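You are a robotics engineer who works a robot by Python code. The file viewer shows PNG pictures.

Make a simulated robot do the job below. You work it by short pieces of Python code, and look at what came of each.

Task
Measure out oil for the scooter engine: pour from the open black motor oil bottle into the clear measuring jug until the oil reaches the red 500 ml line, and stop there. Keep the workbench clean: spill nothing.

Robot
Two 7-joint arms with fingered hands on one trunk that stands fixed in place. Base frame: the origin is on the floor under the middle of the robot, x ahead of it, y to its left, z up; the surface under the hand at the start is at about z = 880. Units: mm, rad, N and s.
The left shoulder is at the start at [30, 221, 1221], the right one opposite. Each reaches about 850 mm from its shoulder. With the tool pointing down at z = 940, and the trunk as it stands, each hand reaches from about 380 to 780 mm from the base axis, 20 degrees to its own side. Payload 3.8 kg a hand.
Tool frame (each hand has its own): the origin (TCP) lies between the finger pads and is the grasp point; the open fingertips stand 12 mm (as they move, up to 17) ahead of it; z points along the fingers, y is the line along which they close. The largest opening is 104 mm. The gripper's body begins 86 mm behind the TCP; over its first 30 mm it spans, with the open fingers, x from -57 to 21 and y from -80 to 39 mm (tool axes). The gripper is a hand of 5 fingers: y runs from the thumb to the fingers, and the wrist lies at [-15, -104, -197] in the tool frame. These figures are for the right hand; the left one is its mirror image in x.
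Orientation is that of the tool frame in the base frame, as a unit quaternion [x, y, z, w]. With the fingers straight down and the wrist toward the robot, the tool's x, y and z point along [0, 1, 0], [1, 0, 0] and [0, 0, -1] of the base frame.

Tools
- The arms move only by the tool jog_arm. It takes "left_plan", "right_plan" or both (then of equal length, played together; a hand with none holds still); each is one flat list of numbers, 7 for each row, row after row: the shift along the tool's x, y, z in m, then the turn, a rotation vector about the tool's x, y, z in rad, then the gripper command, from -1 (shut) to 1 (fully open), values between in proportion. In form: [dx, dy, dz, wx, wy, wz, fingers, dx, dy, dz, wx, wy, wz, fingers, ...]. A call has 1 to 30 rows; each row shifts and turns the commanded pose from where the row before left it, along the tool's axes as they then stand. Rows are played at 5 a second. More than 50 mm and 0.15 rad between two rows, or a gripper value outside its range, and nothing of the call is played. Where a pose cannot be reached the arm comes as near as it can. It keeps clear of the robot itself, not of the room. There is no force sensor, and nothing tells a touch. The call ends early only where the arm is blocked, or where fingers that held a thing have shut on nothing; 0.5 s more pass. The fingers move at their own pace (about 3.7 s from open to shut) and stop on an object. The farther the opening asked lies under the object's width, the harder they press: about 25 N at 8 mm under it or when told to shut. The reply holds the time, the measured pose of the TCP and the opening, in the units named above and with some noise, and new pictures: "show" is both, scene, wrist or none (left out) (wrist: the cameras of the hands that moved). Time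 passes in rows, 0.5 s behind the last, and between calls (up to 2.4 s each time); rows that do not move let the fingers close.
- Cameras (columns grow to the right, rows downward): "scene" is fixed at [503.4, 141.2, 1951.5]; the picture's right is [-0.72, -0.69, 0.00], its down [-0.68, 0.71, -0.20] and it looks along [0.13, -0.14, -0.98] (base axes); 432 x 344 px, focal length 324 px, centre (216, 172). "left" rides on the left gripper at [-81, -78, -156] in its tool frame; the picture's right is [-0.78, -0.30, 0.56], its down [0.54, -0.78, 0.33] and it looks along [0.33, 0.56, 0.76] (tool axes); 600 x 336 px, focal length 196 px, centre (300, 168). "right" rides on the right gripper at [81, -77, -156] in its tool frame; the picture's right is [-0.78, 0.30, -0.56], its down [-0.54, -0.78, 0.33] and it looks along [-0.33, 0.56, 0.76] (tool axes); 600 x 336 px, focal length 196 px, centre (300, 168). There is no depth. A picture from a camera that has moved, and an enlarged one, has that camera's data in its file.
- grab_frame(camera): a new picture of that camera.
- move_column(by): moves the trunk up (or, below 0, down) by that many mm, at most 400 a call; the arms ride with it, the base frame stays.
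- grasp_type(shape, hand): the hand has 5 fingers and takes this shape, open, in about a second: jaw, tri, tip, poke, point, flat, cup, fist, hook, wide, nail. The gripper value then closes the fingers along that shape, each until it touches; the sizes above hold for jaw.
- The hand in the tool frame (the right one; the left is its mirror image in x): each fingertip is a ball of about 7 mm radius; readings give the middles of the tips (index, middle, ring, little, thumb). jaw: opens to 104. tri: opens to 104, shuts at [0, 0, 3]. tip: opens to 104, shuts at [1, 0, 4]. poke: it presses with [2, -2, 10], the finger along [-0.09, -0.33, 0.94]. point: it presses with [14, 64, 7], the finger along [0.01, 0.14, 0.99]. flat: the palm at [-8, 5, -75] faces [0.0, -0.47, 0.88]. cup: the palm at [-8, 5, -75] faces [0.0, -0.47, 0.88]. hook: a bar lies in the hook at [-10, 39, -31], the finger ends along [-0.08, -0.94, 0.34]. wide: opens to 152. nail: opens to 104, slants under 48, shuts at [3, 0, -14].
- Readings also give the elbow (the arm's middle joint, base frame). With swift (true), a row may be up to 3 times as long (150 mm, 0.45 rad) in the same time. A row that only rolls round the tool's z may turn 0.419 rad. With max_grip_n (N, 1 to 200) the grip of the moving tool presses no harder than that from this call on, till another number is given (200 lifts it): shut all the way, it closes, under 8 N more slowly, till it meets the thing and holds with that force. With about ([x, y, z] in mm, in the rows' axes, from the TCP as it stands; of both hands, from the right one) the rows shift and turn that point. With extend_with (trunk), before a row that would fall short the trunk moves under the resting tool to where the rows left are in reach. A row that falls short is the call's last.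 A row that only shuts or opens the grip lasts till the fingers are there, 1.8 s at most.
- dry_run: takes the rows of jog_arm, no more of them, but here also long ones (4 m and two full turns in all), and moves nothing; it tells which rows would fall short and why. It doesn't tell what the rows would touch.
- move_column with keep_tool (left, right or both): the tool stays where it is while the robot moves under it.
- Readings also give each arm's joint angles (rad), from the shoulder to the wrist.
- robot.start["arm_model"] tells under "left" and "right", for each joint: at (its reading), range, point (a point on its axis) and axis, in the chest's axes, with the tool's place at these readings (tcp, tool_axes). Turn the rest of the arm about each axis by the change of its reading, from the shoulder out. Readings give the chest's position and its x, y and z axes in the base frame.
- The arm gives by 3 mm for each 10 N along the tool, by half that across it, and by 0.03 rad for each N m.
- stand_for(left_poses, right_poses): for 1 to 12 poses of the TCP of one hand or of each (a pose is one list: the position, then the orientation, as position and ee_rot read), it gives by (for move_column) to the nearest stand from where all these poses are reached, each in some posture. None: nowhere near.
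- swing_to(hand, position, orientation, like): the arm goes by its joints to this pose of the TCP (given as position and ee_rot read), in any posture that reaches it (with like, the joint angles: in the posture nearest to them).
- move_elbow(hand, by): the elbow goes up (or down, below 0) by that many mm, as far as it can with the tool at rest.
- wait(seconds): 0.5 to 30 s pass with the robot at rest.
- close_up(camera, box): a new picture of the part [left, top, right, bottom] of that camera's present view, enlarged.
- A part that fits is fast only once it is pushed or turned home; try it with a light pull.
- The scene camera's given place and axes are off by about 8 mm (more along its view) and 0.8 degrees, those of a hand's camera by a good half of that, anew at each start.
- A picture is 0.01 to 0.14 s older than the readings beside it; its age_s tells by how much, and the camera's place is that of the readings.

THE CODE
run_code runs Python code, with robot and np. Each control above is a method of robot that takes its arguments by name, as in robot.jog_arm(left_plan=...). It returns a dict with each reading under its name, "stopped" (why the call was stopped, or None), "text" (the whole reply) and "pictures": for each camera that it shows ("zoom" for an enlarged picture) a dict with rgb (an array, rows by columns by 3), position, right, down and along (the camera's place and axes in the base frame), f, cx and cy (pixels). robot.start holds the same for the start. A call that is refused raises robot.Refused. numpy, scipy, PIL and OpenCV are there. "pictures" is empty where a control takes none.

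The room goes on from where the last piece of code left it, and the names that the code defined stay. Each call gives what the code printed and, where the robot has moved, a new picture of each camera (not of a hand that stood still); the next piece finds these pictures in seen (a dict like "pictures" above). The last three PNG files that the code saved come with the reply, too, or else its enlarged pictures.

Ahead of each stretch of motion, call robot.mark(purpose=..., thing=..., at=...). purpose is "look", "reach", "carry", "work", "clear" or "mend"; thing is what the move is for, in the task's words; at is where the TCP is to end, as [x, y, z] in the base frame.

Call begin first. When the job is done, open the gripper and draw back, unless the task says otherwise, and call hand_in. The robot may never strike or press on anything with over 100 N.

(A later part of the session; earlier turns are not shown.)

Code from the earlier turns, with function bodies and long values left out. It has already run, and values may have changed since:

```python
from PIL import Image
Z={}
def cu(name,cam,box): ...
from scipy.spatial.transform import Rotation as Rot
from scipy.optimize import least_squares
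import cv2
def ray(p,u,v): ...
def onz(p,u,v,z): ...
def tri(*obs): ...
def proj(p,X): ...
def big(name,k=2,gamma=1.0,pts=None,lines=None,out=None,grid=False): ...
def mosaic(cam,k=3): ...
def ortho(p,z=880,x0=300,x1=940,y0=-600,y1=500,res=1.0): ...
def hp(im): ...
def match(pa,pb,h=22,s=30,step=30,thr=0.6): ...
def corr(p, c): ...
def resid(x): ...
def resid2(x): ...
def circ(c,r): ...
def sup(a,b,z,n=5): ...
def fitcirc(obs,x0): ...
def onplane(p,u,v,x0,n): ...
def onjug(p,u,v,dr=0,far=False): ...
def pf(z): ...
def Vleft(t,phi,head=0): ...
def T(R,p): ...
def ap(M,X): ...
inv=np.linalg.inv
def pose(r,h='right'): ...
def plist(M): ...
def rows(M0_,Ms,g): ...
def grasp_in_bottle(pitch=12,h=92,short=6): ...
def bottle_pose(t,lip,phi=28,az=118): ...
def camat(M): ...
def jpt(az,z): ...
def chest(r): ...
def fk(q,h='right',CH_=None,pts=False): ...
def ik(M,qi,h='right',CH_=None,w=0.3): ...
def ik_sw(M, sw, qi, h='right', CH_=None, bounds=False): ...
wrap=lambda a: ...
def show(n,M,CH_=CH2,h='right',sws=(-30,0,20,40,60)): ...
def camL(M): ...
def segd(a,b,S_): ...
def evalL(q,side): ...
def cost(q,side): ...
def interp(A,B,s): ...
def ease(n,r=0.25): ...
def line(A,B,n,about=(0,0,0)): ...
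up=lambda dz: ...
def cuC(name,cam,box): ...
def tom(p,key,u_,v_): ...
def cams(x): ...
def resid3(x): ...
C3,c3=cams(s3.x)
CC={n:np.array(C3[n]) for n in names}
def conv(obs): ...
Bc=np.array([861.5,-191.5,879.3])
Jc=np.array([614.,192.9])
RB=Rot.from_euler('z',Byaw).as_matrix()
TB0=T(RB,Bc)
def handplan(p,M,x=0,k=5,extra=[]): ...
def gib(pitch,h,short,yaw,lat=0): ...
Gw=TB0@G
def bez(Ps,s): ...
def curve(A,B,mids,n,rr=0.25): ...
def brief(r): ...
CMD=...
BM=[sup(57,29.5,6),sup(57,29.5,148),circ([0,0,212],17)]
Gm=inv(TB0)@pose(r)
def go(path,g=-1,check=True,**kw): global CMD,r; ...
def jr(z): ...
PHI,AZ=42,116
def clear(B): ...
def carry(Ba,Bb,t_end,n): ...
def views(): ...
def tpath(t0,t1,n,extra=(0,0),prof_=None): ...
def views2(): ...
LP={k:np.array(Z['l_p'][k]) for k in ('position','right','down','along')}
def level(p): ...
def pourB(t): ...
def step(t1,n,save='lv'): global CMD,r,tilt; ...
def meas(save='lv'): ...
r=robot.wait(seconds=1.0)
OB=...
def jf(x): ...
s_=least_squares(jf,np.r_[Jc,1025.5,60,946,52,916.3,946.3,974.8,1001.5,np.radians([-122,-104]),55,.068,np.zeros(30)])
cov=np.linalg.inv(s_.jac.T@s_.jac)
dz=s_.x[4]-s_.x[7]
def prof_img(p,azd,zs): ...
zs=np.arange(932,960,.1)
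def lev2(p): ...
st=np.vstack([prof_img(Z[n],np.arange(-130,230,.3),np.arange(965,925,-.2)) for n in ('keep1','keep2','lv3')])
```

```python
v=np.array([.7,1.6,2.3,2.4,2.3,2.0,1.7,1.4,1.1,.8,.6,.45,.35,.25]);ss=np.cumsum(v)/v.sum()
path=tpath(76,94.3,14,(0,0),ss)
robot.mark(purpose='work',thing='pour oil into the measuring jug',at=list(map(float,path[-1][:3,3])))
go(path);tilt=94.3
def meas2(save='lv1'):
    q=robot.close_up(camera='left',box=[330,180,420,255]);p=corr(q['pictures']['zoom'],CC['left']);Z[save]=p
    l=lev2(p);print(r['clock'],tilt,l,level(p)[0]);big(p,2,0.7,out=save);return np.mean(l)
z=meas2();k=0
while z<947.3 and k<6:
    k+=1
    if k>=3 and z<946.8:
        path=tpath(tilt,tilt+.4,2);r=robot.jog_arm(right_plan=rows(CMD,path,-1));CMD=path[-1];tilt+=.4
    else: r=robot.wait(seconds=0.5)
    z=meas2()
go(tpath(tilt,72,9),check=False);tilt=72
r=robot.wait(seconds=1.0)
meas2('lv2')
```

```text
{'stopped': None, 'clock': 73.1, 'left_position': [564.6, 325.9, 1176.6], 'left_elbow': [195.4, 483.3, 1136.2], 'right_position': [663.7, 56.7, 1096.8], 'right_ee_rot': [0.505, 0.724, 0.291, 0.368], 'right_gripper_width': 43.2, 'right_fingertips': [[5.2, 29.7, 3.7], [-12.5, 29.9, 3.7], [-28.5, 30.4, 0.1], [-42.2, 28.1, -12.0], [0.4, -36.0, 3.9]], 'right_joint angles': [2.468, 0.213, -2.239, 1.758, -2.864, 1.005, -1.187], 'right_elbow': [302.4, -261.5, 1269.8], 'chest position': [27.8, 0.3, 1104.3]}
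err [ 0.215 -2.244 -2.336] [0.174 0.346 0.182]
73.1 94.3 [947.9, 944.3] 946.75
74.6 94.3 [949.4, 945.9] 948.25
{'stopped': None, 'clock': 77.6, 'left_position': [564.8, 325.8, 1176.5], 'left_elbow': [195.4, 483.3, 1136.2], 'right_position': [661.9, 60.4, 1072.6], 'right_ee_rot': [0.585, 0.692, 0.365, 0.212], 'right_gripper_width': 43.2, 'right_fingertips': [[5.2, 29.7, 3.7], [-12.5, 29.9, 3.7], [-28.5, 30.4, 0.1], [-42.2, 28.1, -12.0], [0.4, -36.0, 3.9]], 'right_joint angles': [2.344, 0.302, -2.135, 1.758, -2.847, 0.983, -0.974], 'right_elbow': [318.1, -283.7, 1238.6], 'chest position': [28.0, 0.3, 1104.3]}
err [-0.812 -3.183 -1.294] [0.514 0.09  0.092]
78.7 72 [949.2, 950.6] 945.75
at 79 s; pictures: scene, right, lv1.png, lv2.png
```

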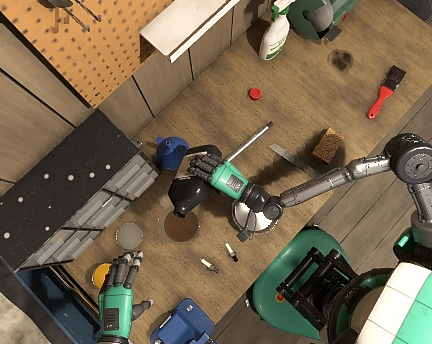

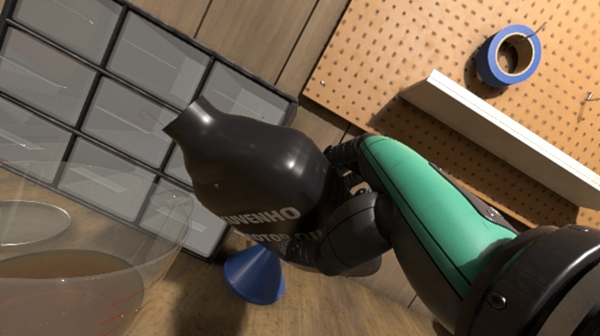

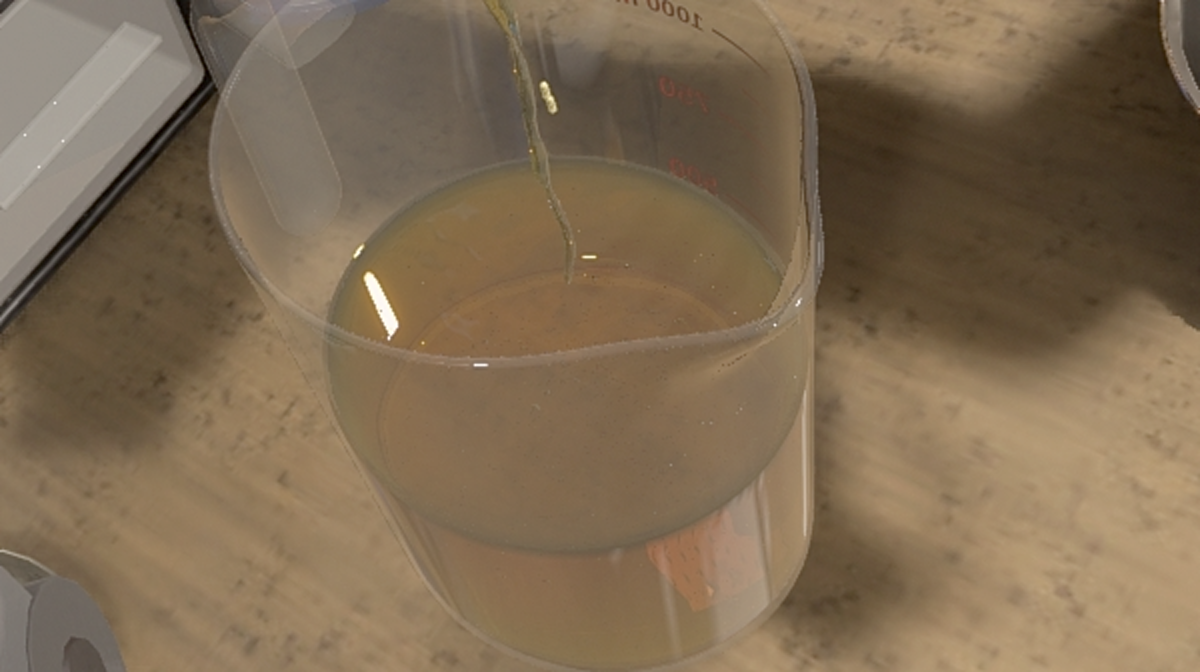

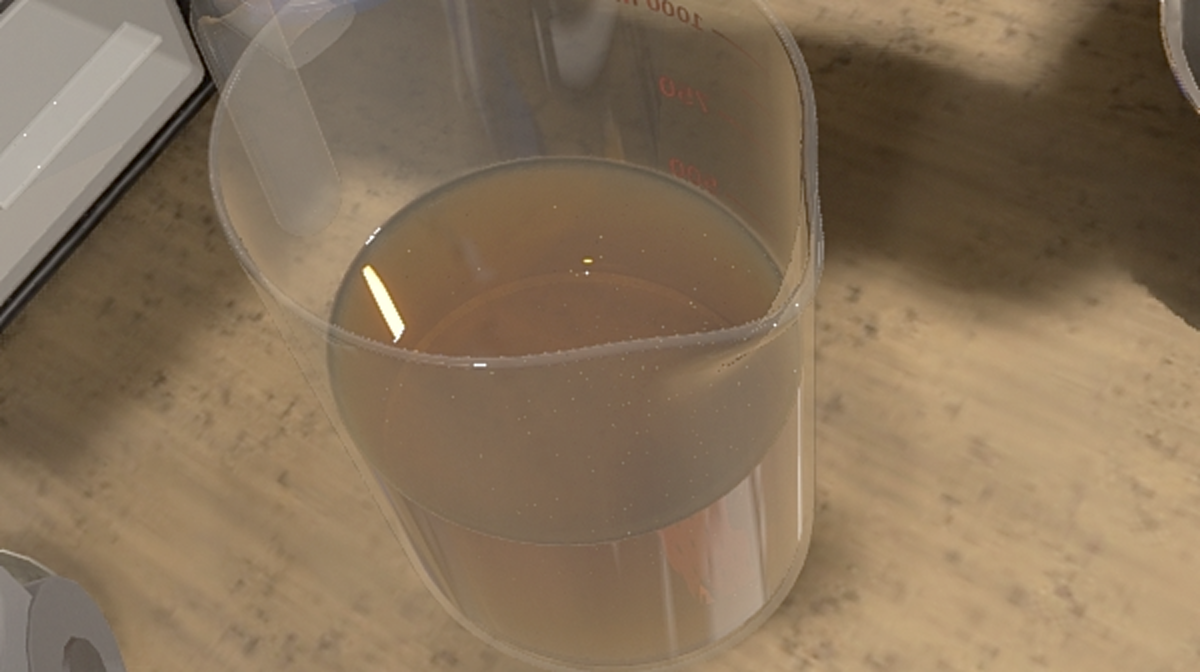

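```python
L2=T(np.eye(3),[-2,0,16])@Gw
def back(n):
    Ba=L2@inv(Gm);Bb=CMD@inv(Gm);pa=L2[:3,3];pb=CMD[:3,3];Rup=bottle_pose(0,[0,0,0],PHI,AZ)
    tl=Rot.from_matrix(Rup[:3,:3].T@Bb[:3,:3]).as_rotvec();out=[]
    for s in 1-ease(n,0.35):
        R=interp(Ba,Rup,s)[:3,:3]@Rot.from_rotvec(tl*s**2.2).as_matrix()
        out.append(T(R@Gm[:3,:3],bez([pa,pa+[-75,5,70],pb+[20,-80,0],pb],s)))
    return out
bp=back(28)
print(np.min([clear(M@inv(Gm)) for M in bp],0),np.linalg.norm(np.reshape(rows(CMD,bp,-1),(-1,7))[:,3:6],axis=1).max())
cl=np.min([clear(M@inv(Gm)) for M in bp],0)
assert cl[0]>=10 and cl[1]>35 and cl[2]>40
robot.mark(purpose='carry',thing='black motor oil bottle',at=list(map(float,Gw[:3,3])))
go(bp)
cuC('l_hand','left',[330,62,440,140]);cuC('r_g3','right',[130,85,400,290]);cuC('l_jug3','left',[322,165,422,260])
Bn=pose(r)@inv(Gm);print(Bn)
big('l_hand',2,0.6,lines=[ap(Bn,L) for L in BM]);big('r_g3',2,0.6,lines=[ap(Bn,L) for L in BM]);big('l_jug3',2,0.8)
```

```text
[ 12  53  68 896  65] 0.10366026657974466
{'stopped': None, 'clock': 84.7, 'left_position': [564.9, 325.6, 1176.5], 'left_elbow': [195.4, 483.3, 1136.2], 'right_position': [844.2, -196.6, 981.6], 'right_ee_rot': [0.797, 0.088, 0.594, -0.066], 'right_gripper_width': 43.0, 'right_fingertips': [[6.2, 29.8, 3.8], [-12.5, 29.9, 3.7], [-28.5, 30.4, 0.1], [-42.6, 26.6, -12.3], [2.3, -34.9, 2.9]], 'right_joint angles': [1.876, 0.319, -2.044, 0.977, -2.719, 0.991, 0.037], 'right_elbow': [352.2, -288.5, 1111.5], 'chest position': [28.1, 0.1, 1104.3]}
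err [-4.41   0.479 -1.957] [-0.057 -0.602  0.056]
[[   0.954   -0.301    0.006  858.168]
 [   0.301    0.954   -0.005 -193.149]
 [  -0.004    0.006    1.     892.828]
 [   0.       0.       0.       1.   ]]
at 85 s; pictures: scene, right, l_hand_b.png, r_g3_b.png, l_jug3_b.png
```

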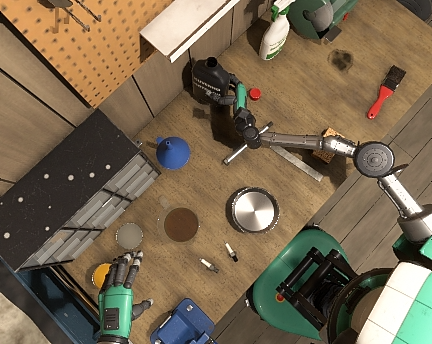

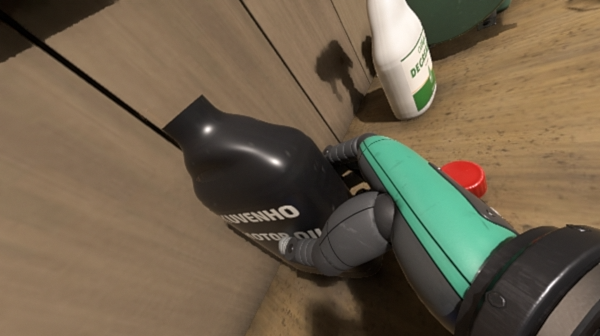

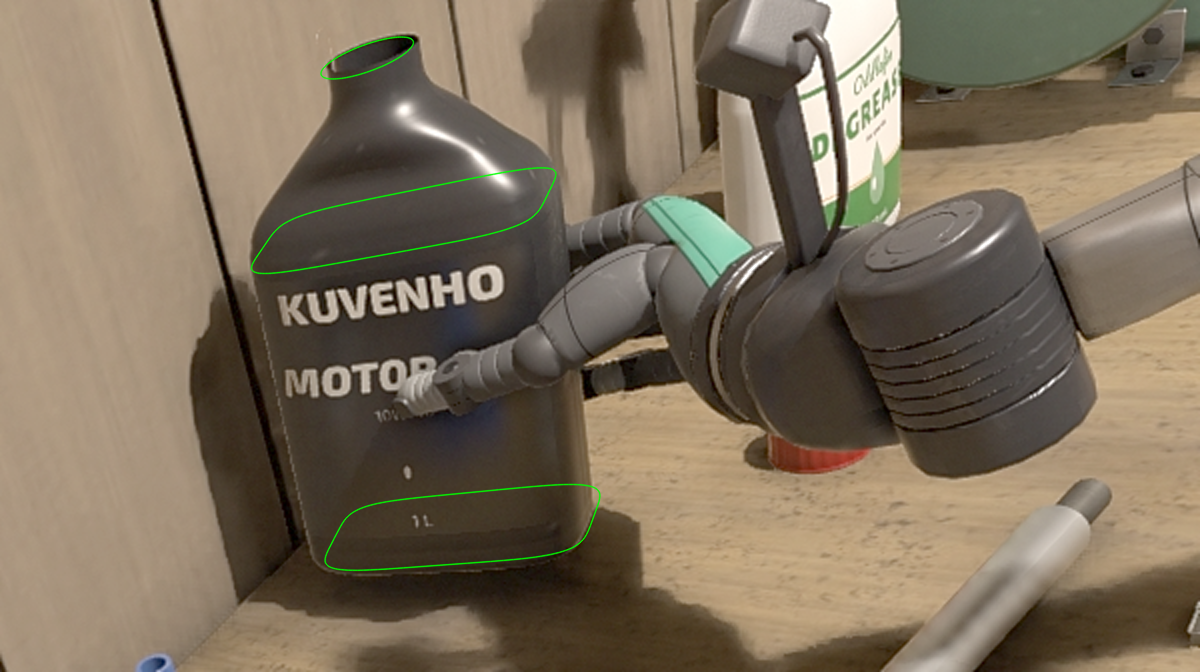

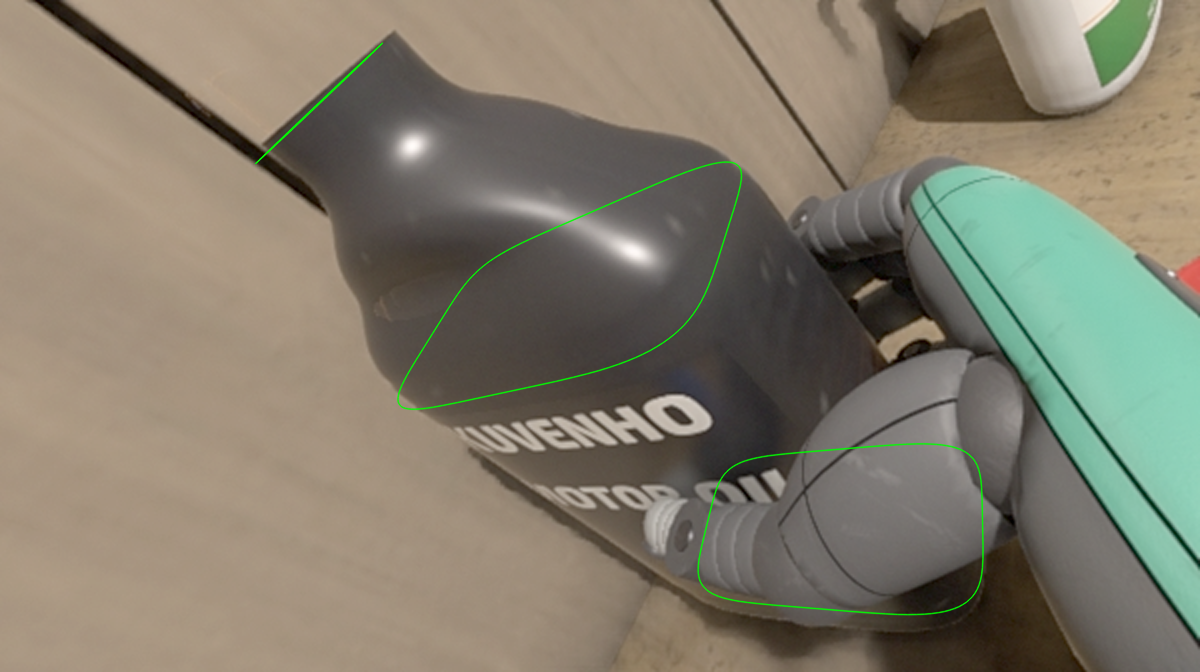

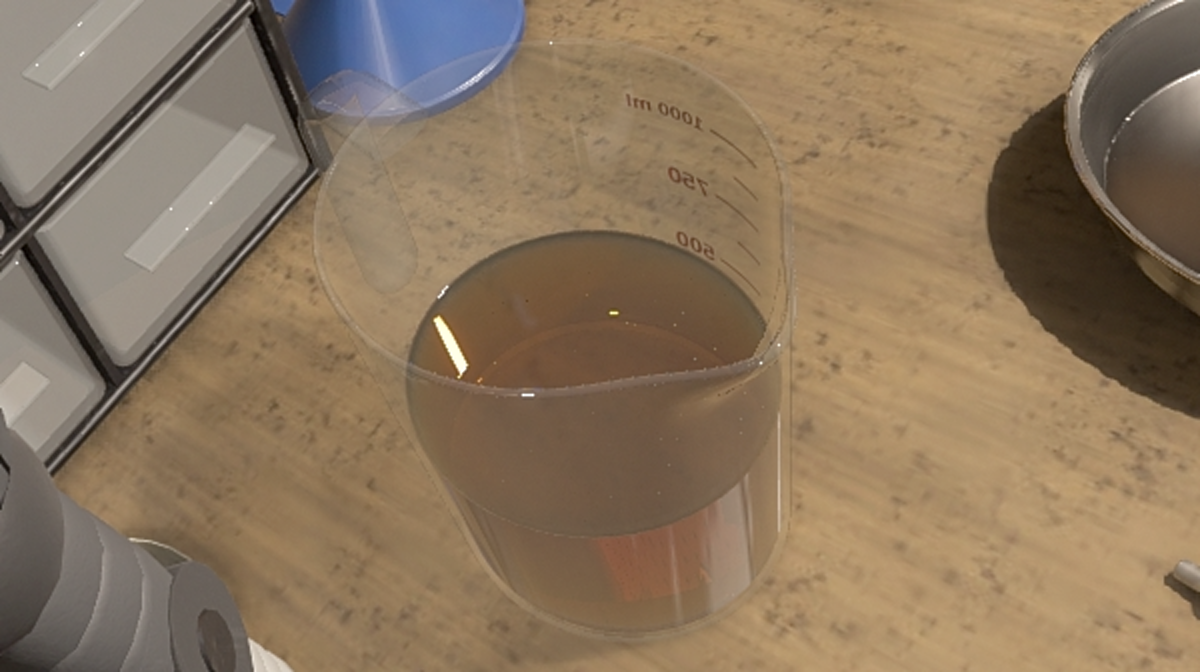

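```python
cuC('s_b3','scene',[181,55,238,112])
mo=tri((Z['l_hand'],372/2,55/2),(Z['r_g3'],329/2,90/2));ko=tri((Z['l_hand'],488/2,284/2),(Z['r_g3'],682/2,413/2))
print(mo,ko)
loc=ap(inv(TB0),[[862.0,-191.5,1091.3],[817.0,-178.2,1006.7],[855.7,-163.0,931.4]])
obs=[(0,Z['l_hand'],372,55),(0,Z['r_g3'],329,90),(1,Z['l_hand'],488,284),(1,Z['r_g3'],682,413),(2,Z['l_hand'],407,472)]
def bf(x):
    B=Bn@T(Rot.from_rotvec(x[3:]).as_matrix(),x[:3]);o=[]
    for i,p,a,b in obs:
        o_,d_=ray(p,a/2,b/2);o+=list(np.cross(ap(B,loc[i])-o_,d_))
    return np.r_[o,x[3:]*15]
s_=least_squares(bf,np.zeros(6));Bnow=Bn@T(Rot.from_rotvec(s_.x[3:]).as_matrix(),s_.x[:3]);print(s_.x[:3],np.degrees(s_.x[3:]),s_.fun,Bnow)
ax=np.cross(Bnow[:3,2],[0,0,1]);assert np.linalg.norm(ax)<0.06
Bt=T(Rot.from_rotvec(ax).as_matrix()@Bnow[:3,:3],[Bc[0],Bc[1],Bc[2]-1.0])
tgt=Bt@inv(Bnow)@CMD;print(tgt[:3,3]-CMD[:3,3]);assert -18<tgt[2,3]-CMD[2,3]<-11
robot.mark(purpose='carry',thing='black motor oil bottle',at=list(map(float,tgt[:3,3])))
go(line(CMD,tgt,5))
cuC('l_hand','left',[330,62,440,140]);big('l_hand',2,0.6,lines=[ap(TB0,L) for L in BM])
```

```text
(array([ 858.525, -196.679, 1104.872]), [0.3328013132716664, 0.3328013132718407]) (array([ 813.978, -178.845, 1021.319]), [0.30828327668488226, 0.3082832766849319])
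[3.487 3.381 0.481] [ 1.452 -1.52  -0.901] [ 0.485  0.31   0.122 -0.005 -0.009 -0.17  -0.501 -0.255 -0.159  0.223  0.25   0.186 -0.204 -0.228  0.104  0.38  -0.398 -0.236] [[   0.958   -0.286   -0.012  860.481]
 [   0.285    0.958   -0.037 -188.879]
 [   0.022    0.032    0.999  893.313]
 [   0.       0.       0.       1.   ]]
[  2.107   0.747 -14.683]
{'stopped': None, 'clock': 85.9, 'left_position': [564.9, 325.6, 1176.5], 'left_elbow': [195.4, 483.3, 1136.2], 'right_position': [847.1, -195.3, 968.6], 'right_ee_rot': [0.801, 0.098, 0.588, -0.053], 'right_gripper_width': 43.0, 'right_fingertips': [[6.2, 29.8, 3.8], [-12.5, 29.9, 3.7], [-28.5, 30.4, 0.1], [-42.8, 27.5, -11.7], [2.3, -34.9, 2.9]], 'right_joint angles': [1.852, 0.295, -2.056, 0.939, -2.73, 0.986, 0.024], 'right_elbow': [354.9, -281.5, 1103.4], 'chest position': [28.1, 0.1, 1104.3]}
err [-2.578  0.046 -1.509] [ 0.008 -0.511  0.16 ]
at 86 s; pictures: scene, right, l_hand_b.png
```

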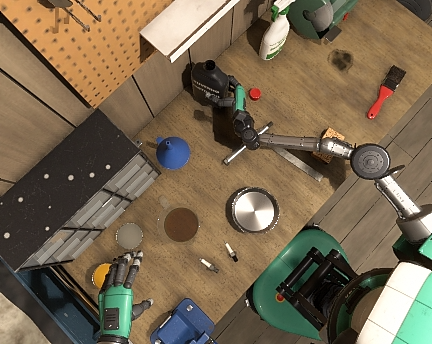

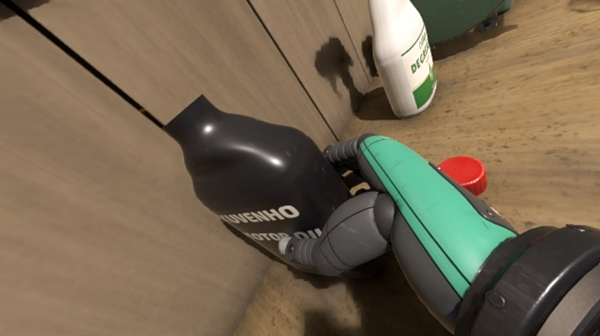

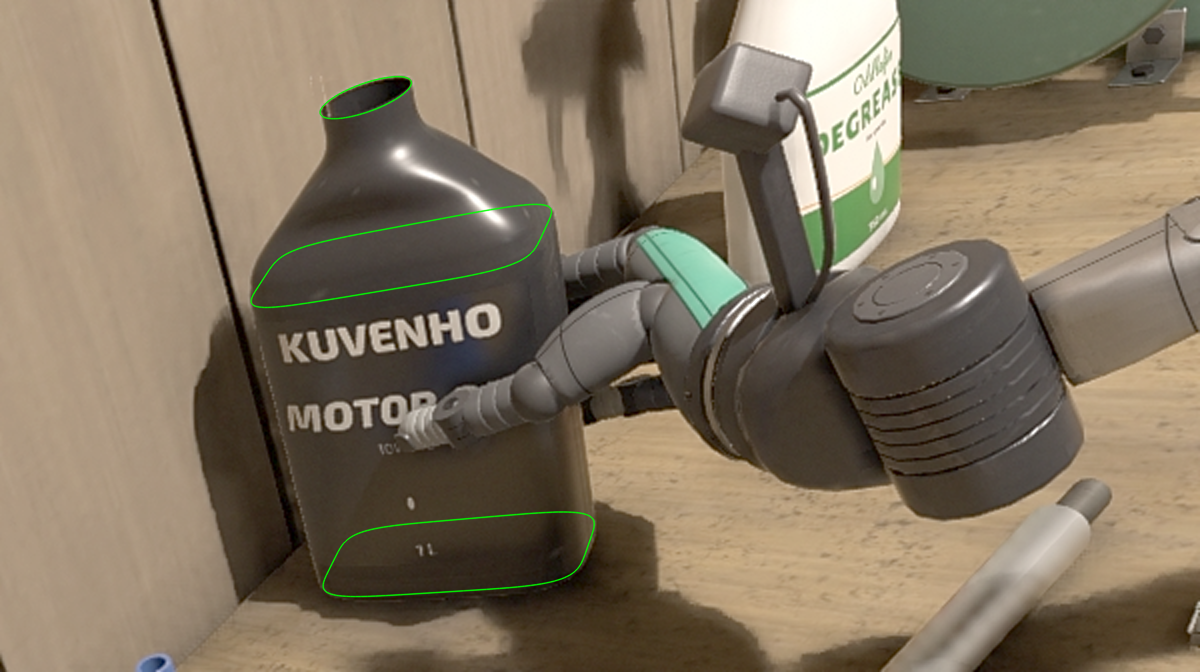

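```python
END=TB0@gib(26,200,190,-3)
robot.mark(purpose='clear',thing='black motor oil bottle',at=list(map(float,END[:3,3])))
go([CMD]+curve(CMD,END,[CMD[:3,3]-105*RB[:,0]+[0,0,12]],11,0.4),g=1)
MF=mosaic('scene')
Image.fromarray(MF['rgb']).save('final_scene.png')
cuC('l_end','left',[300,55,560,300]);big('l_end',3,0.8)
print(meas2('lv2'))
```

```text
{'stopped': None, 'clock': 90.6, 'left_position': [565.7, 325.3, 1177.3], 'left_elbow': [189.7, 479.5, 1138.5], 'right_position': [678.6, -250.6, 1078.7], 'right_ee_rot': [0.843, 0.105, 0.523, -0.069], 'right_gripper_width': 101.9, 'right_fingertips': [[6.1, 59.5, 2.9], [-10.6, 60.3, 3.7], [-28.3, 59.0, 1.1], [-43.2, 56.2, -19.0], [-0.3, -60.5, 1.8]], 'right_joint angles': [2.295, 0.899, -2.028, 1.888, -2.503, 1.312, -0.246], 'right_elbow': [249.9, -433.5, 1189.1], 'chest position': [28.2, 0.2, 1105.0]}
err [-1.491  0.809 -1.688] [-0.077 -0.321  0.453]
90.6 72 [949.4, 951.3] 944.75
950.3499999999999
at 91 s; pictures: scene, right, final_scene.png, l_end_b.png, lv2.png
```

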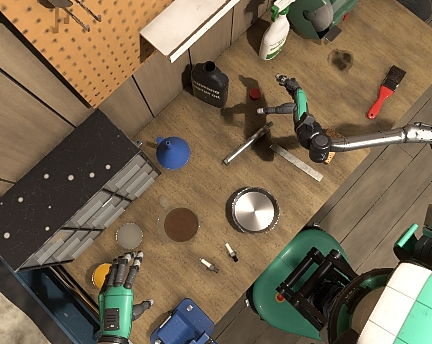

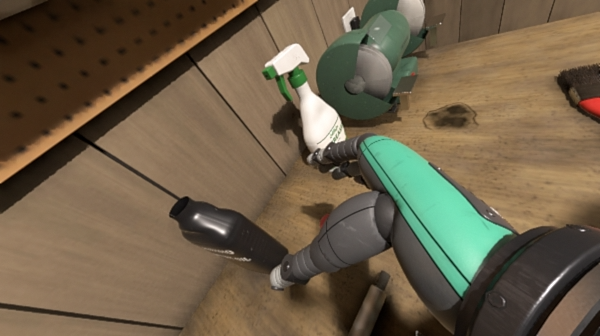

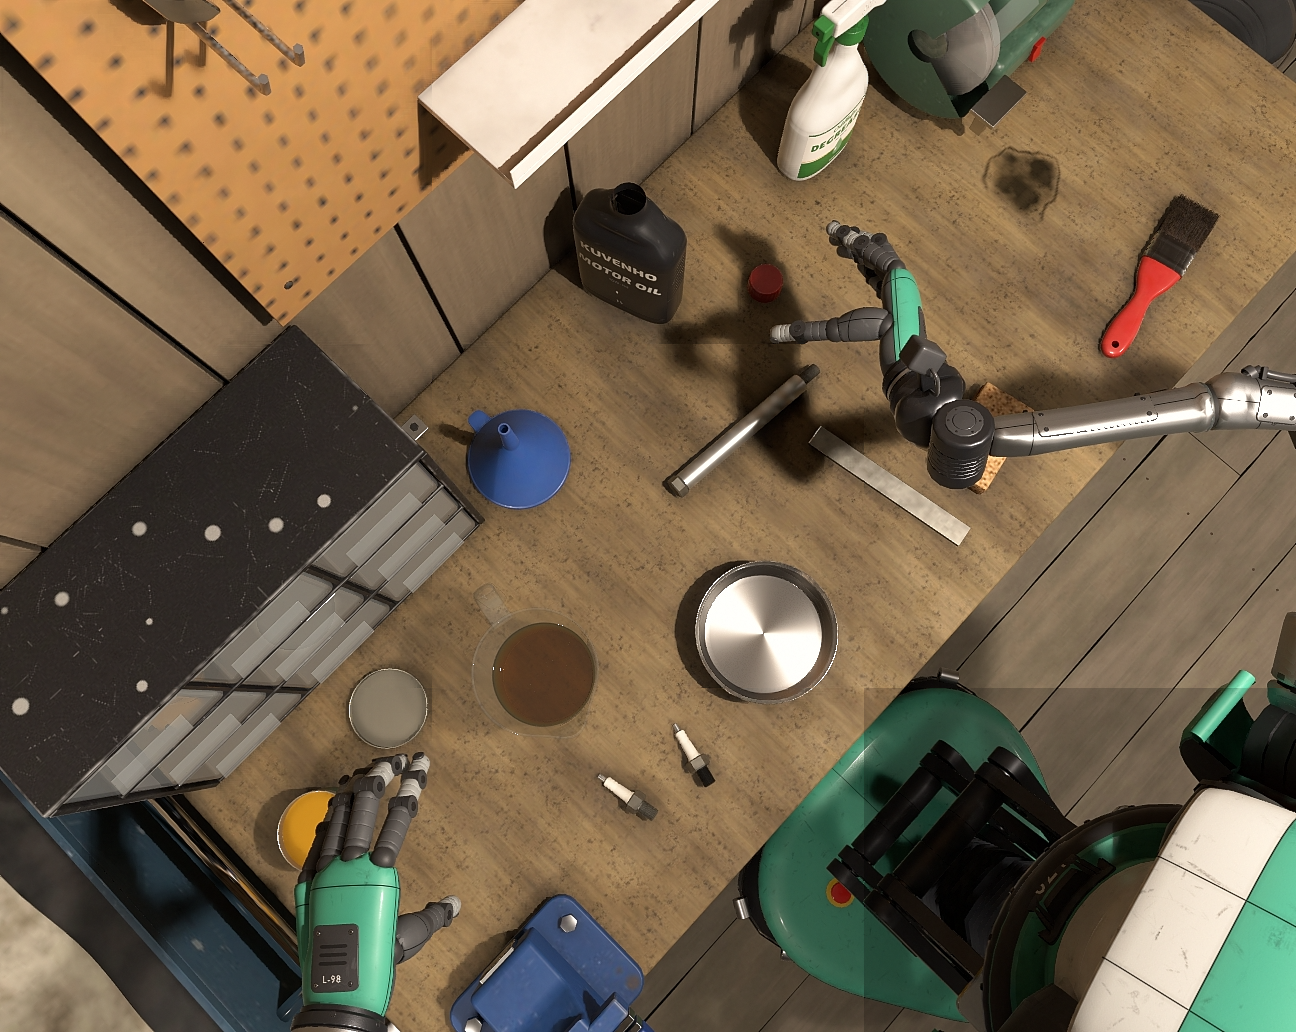

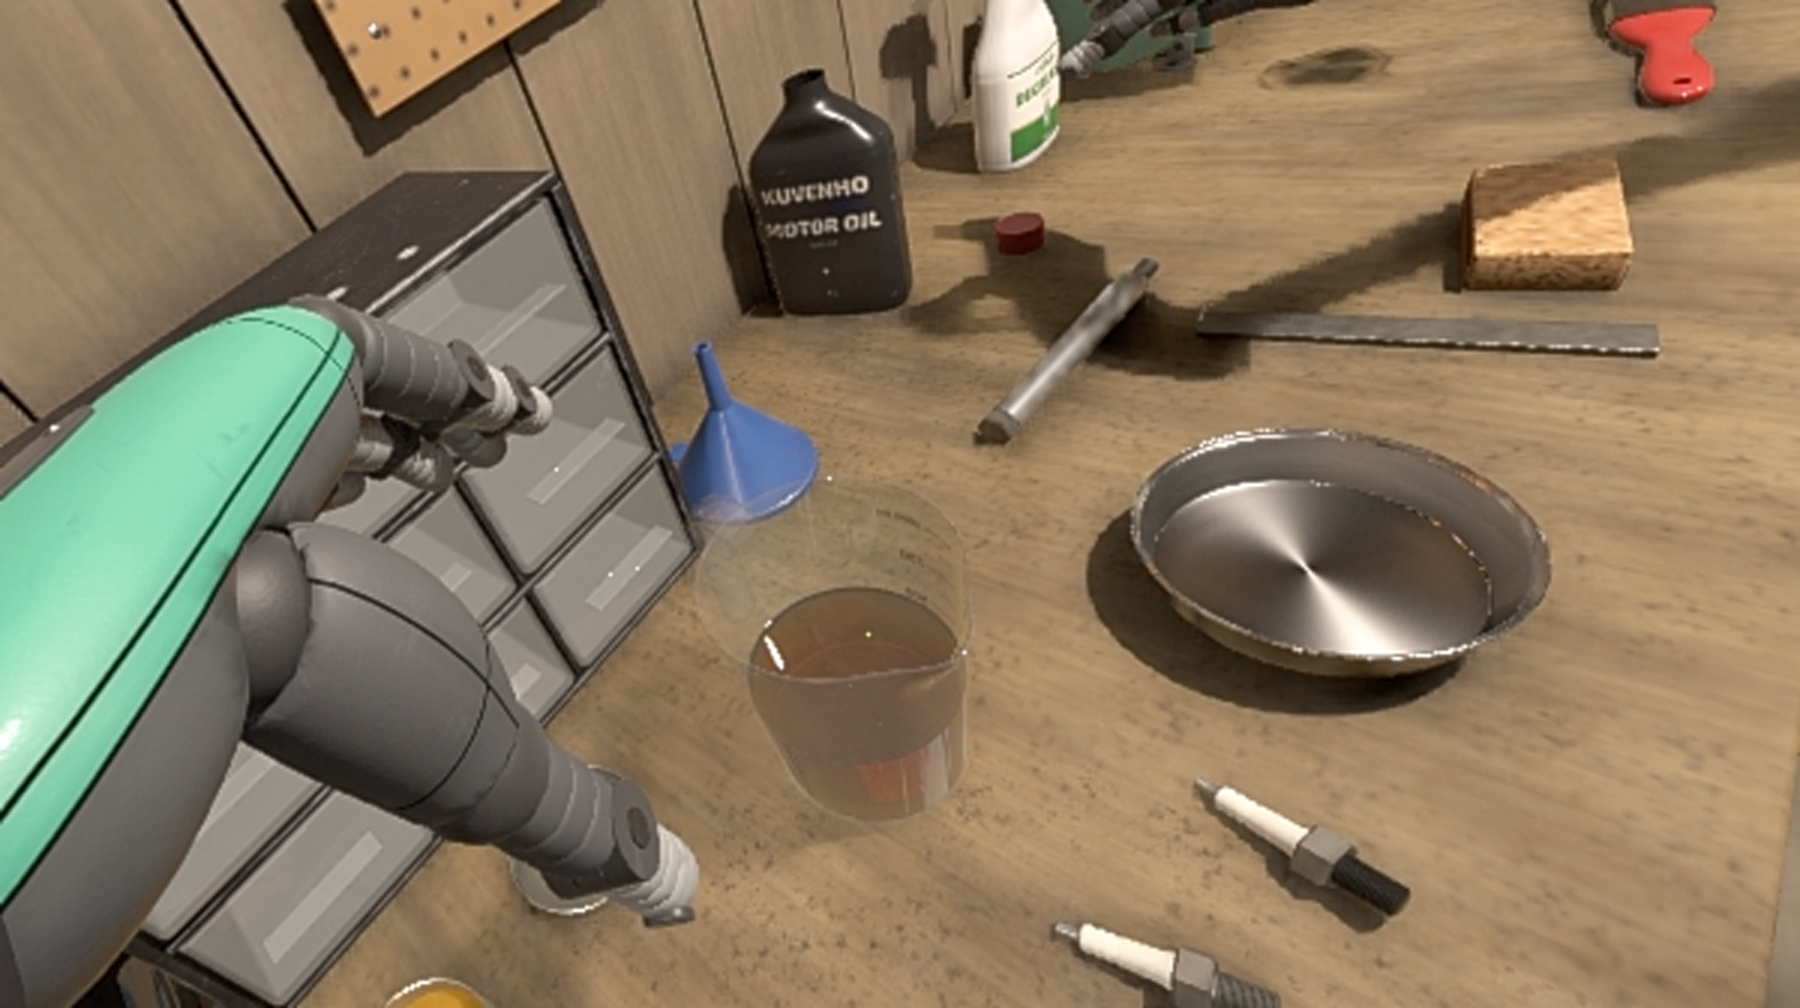

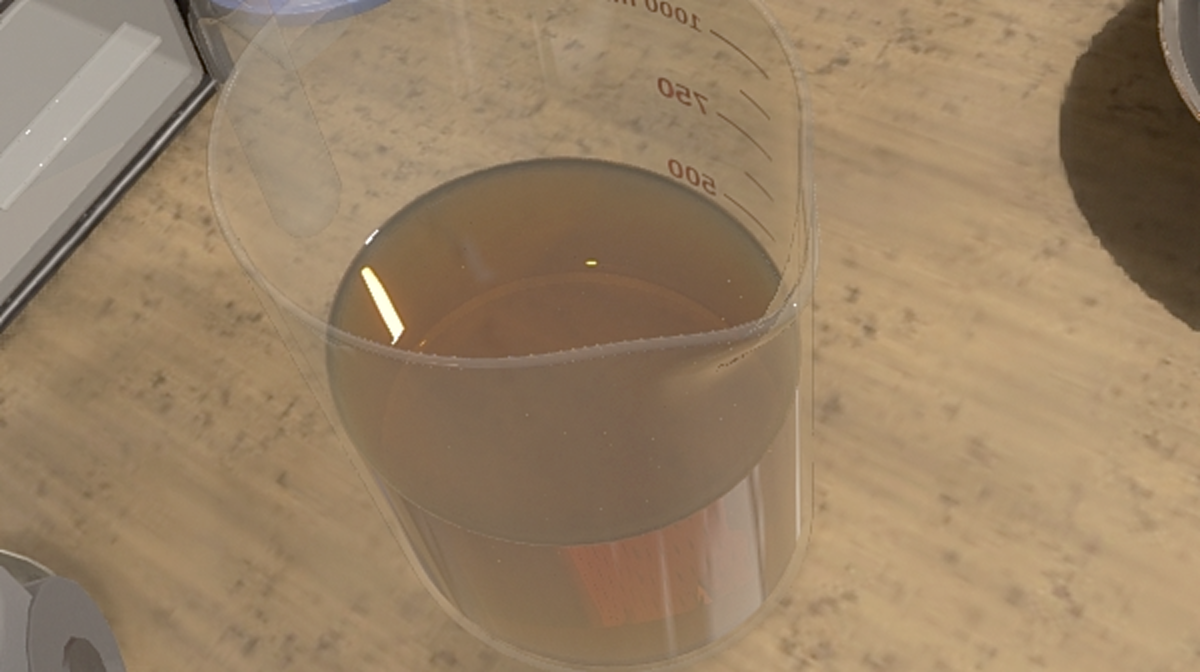

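Request:
hand_in()

```text
Handed in.
```

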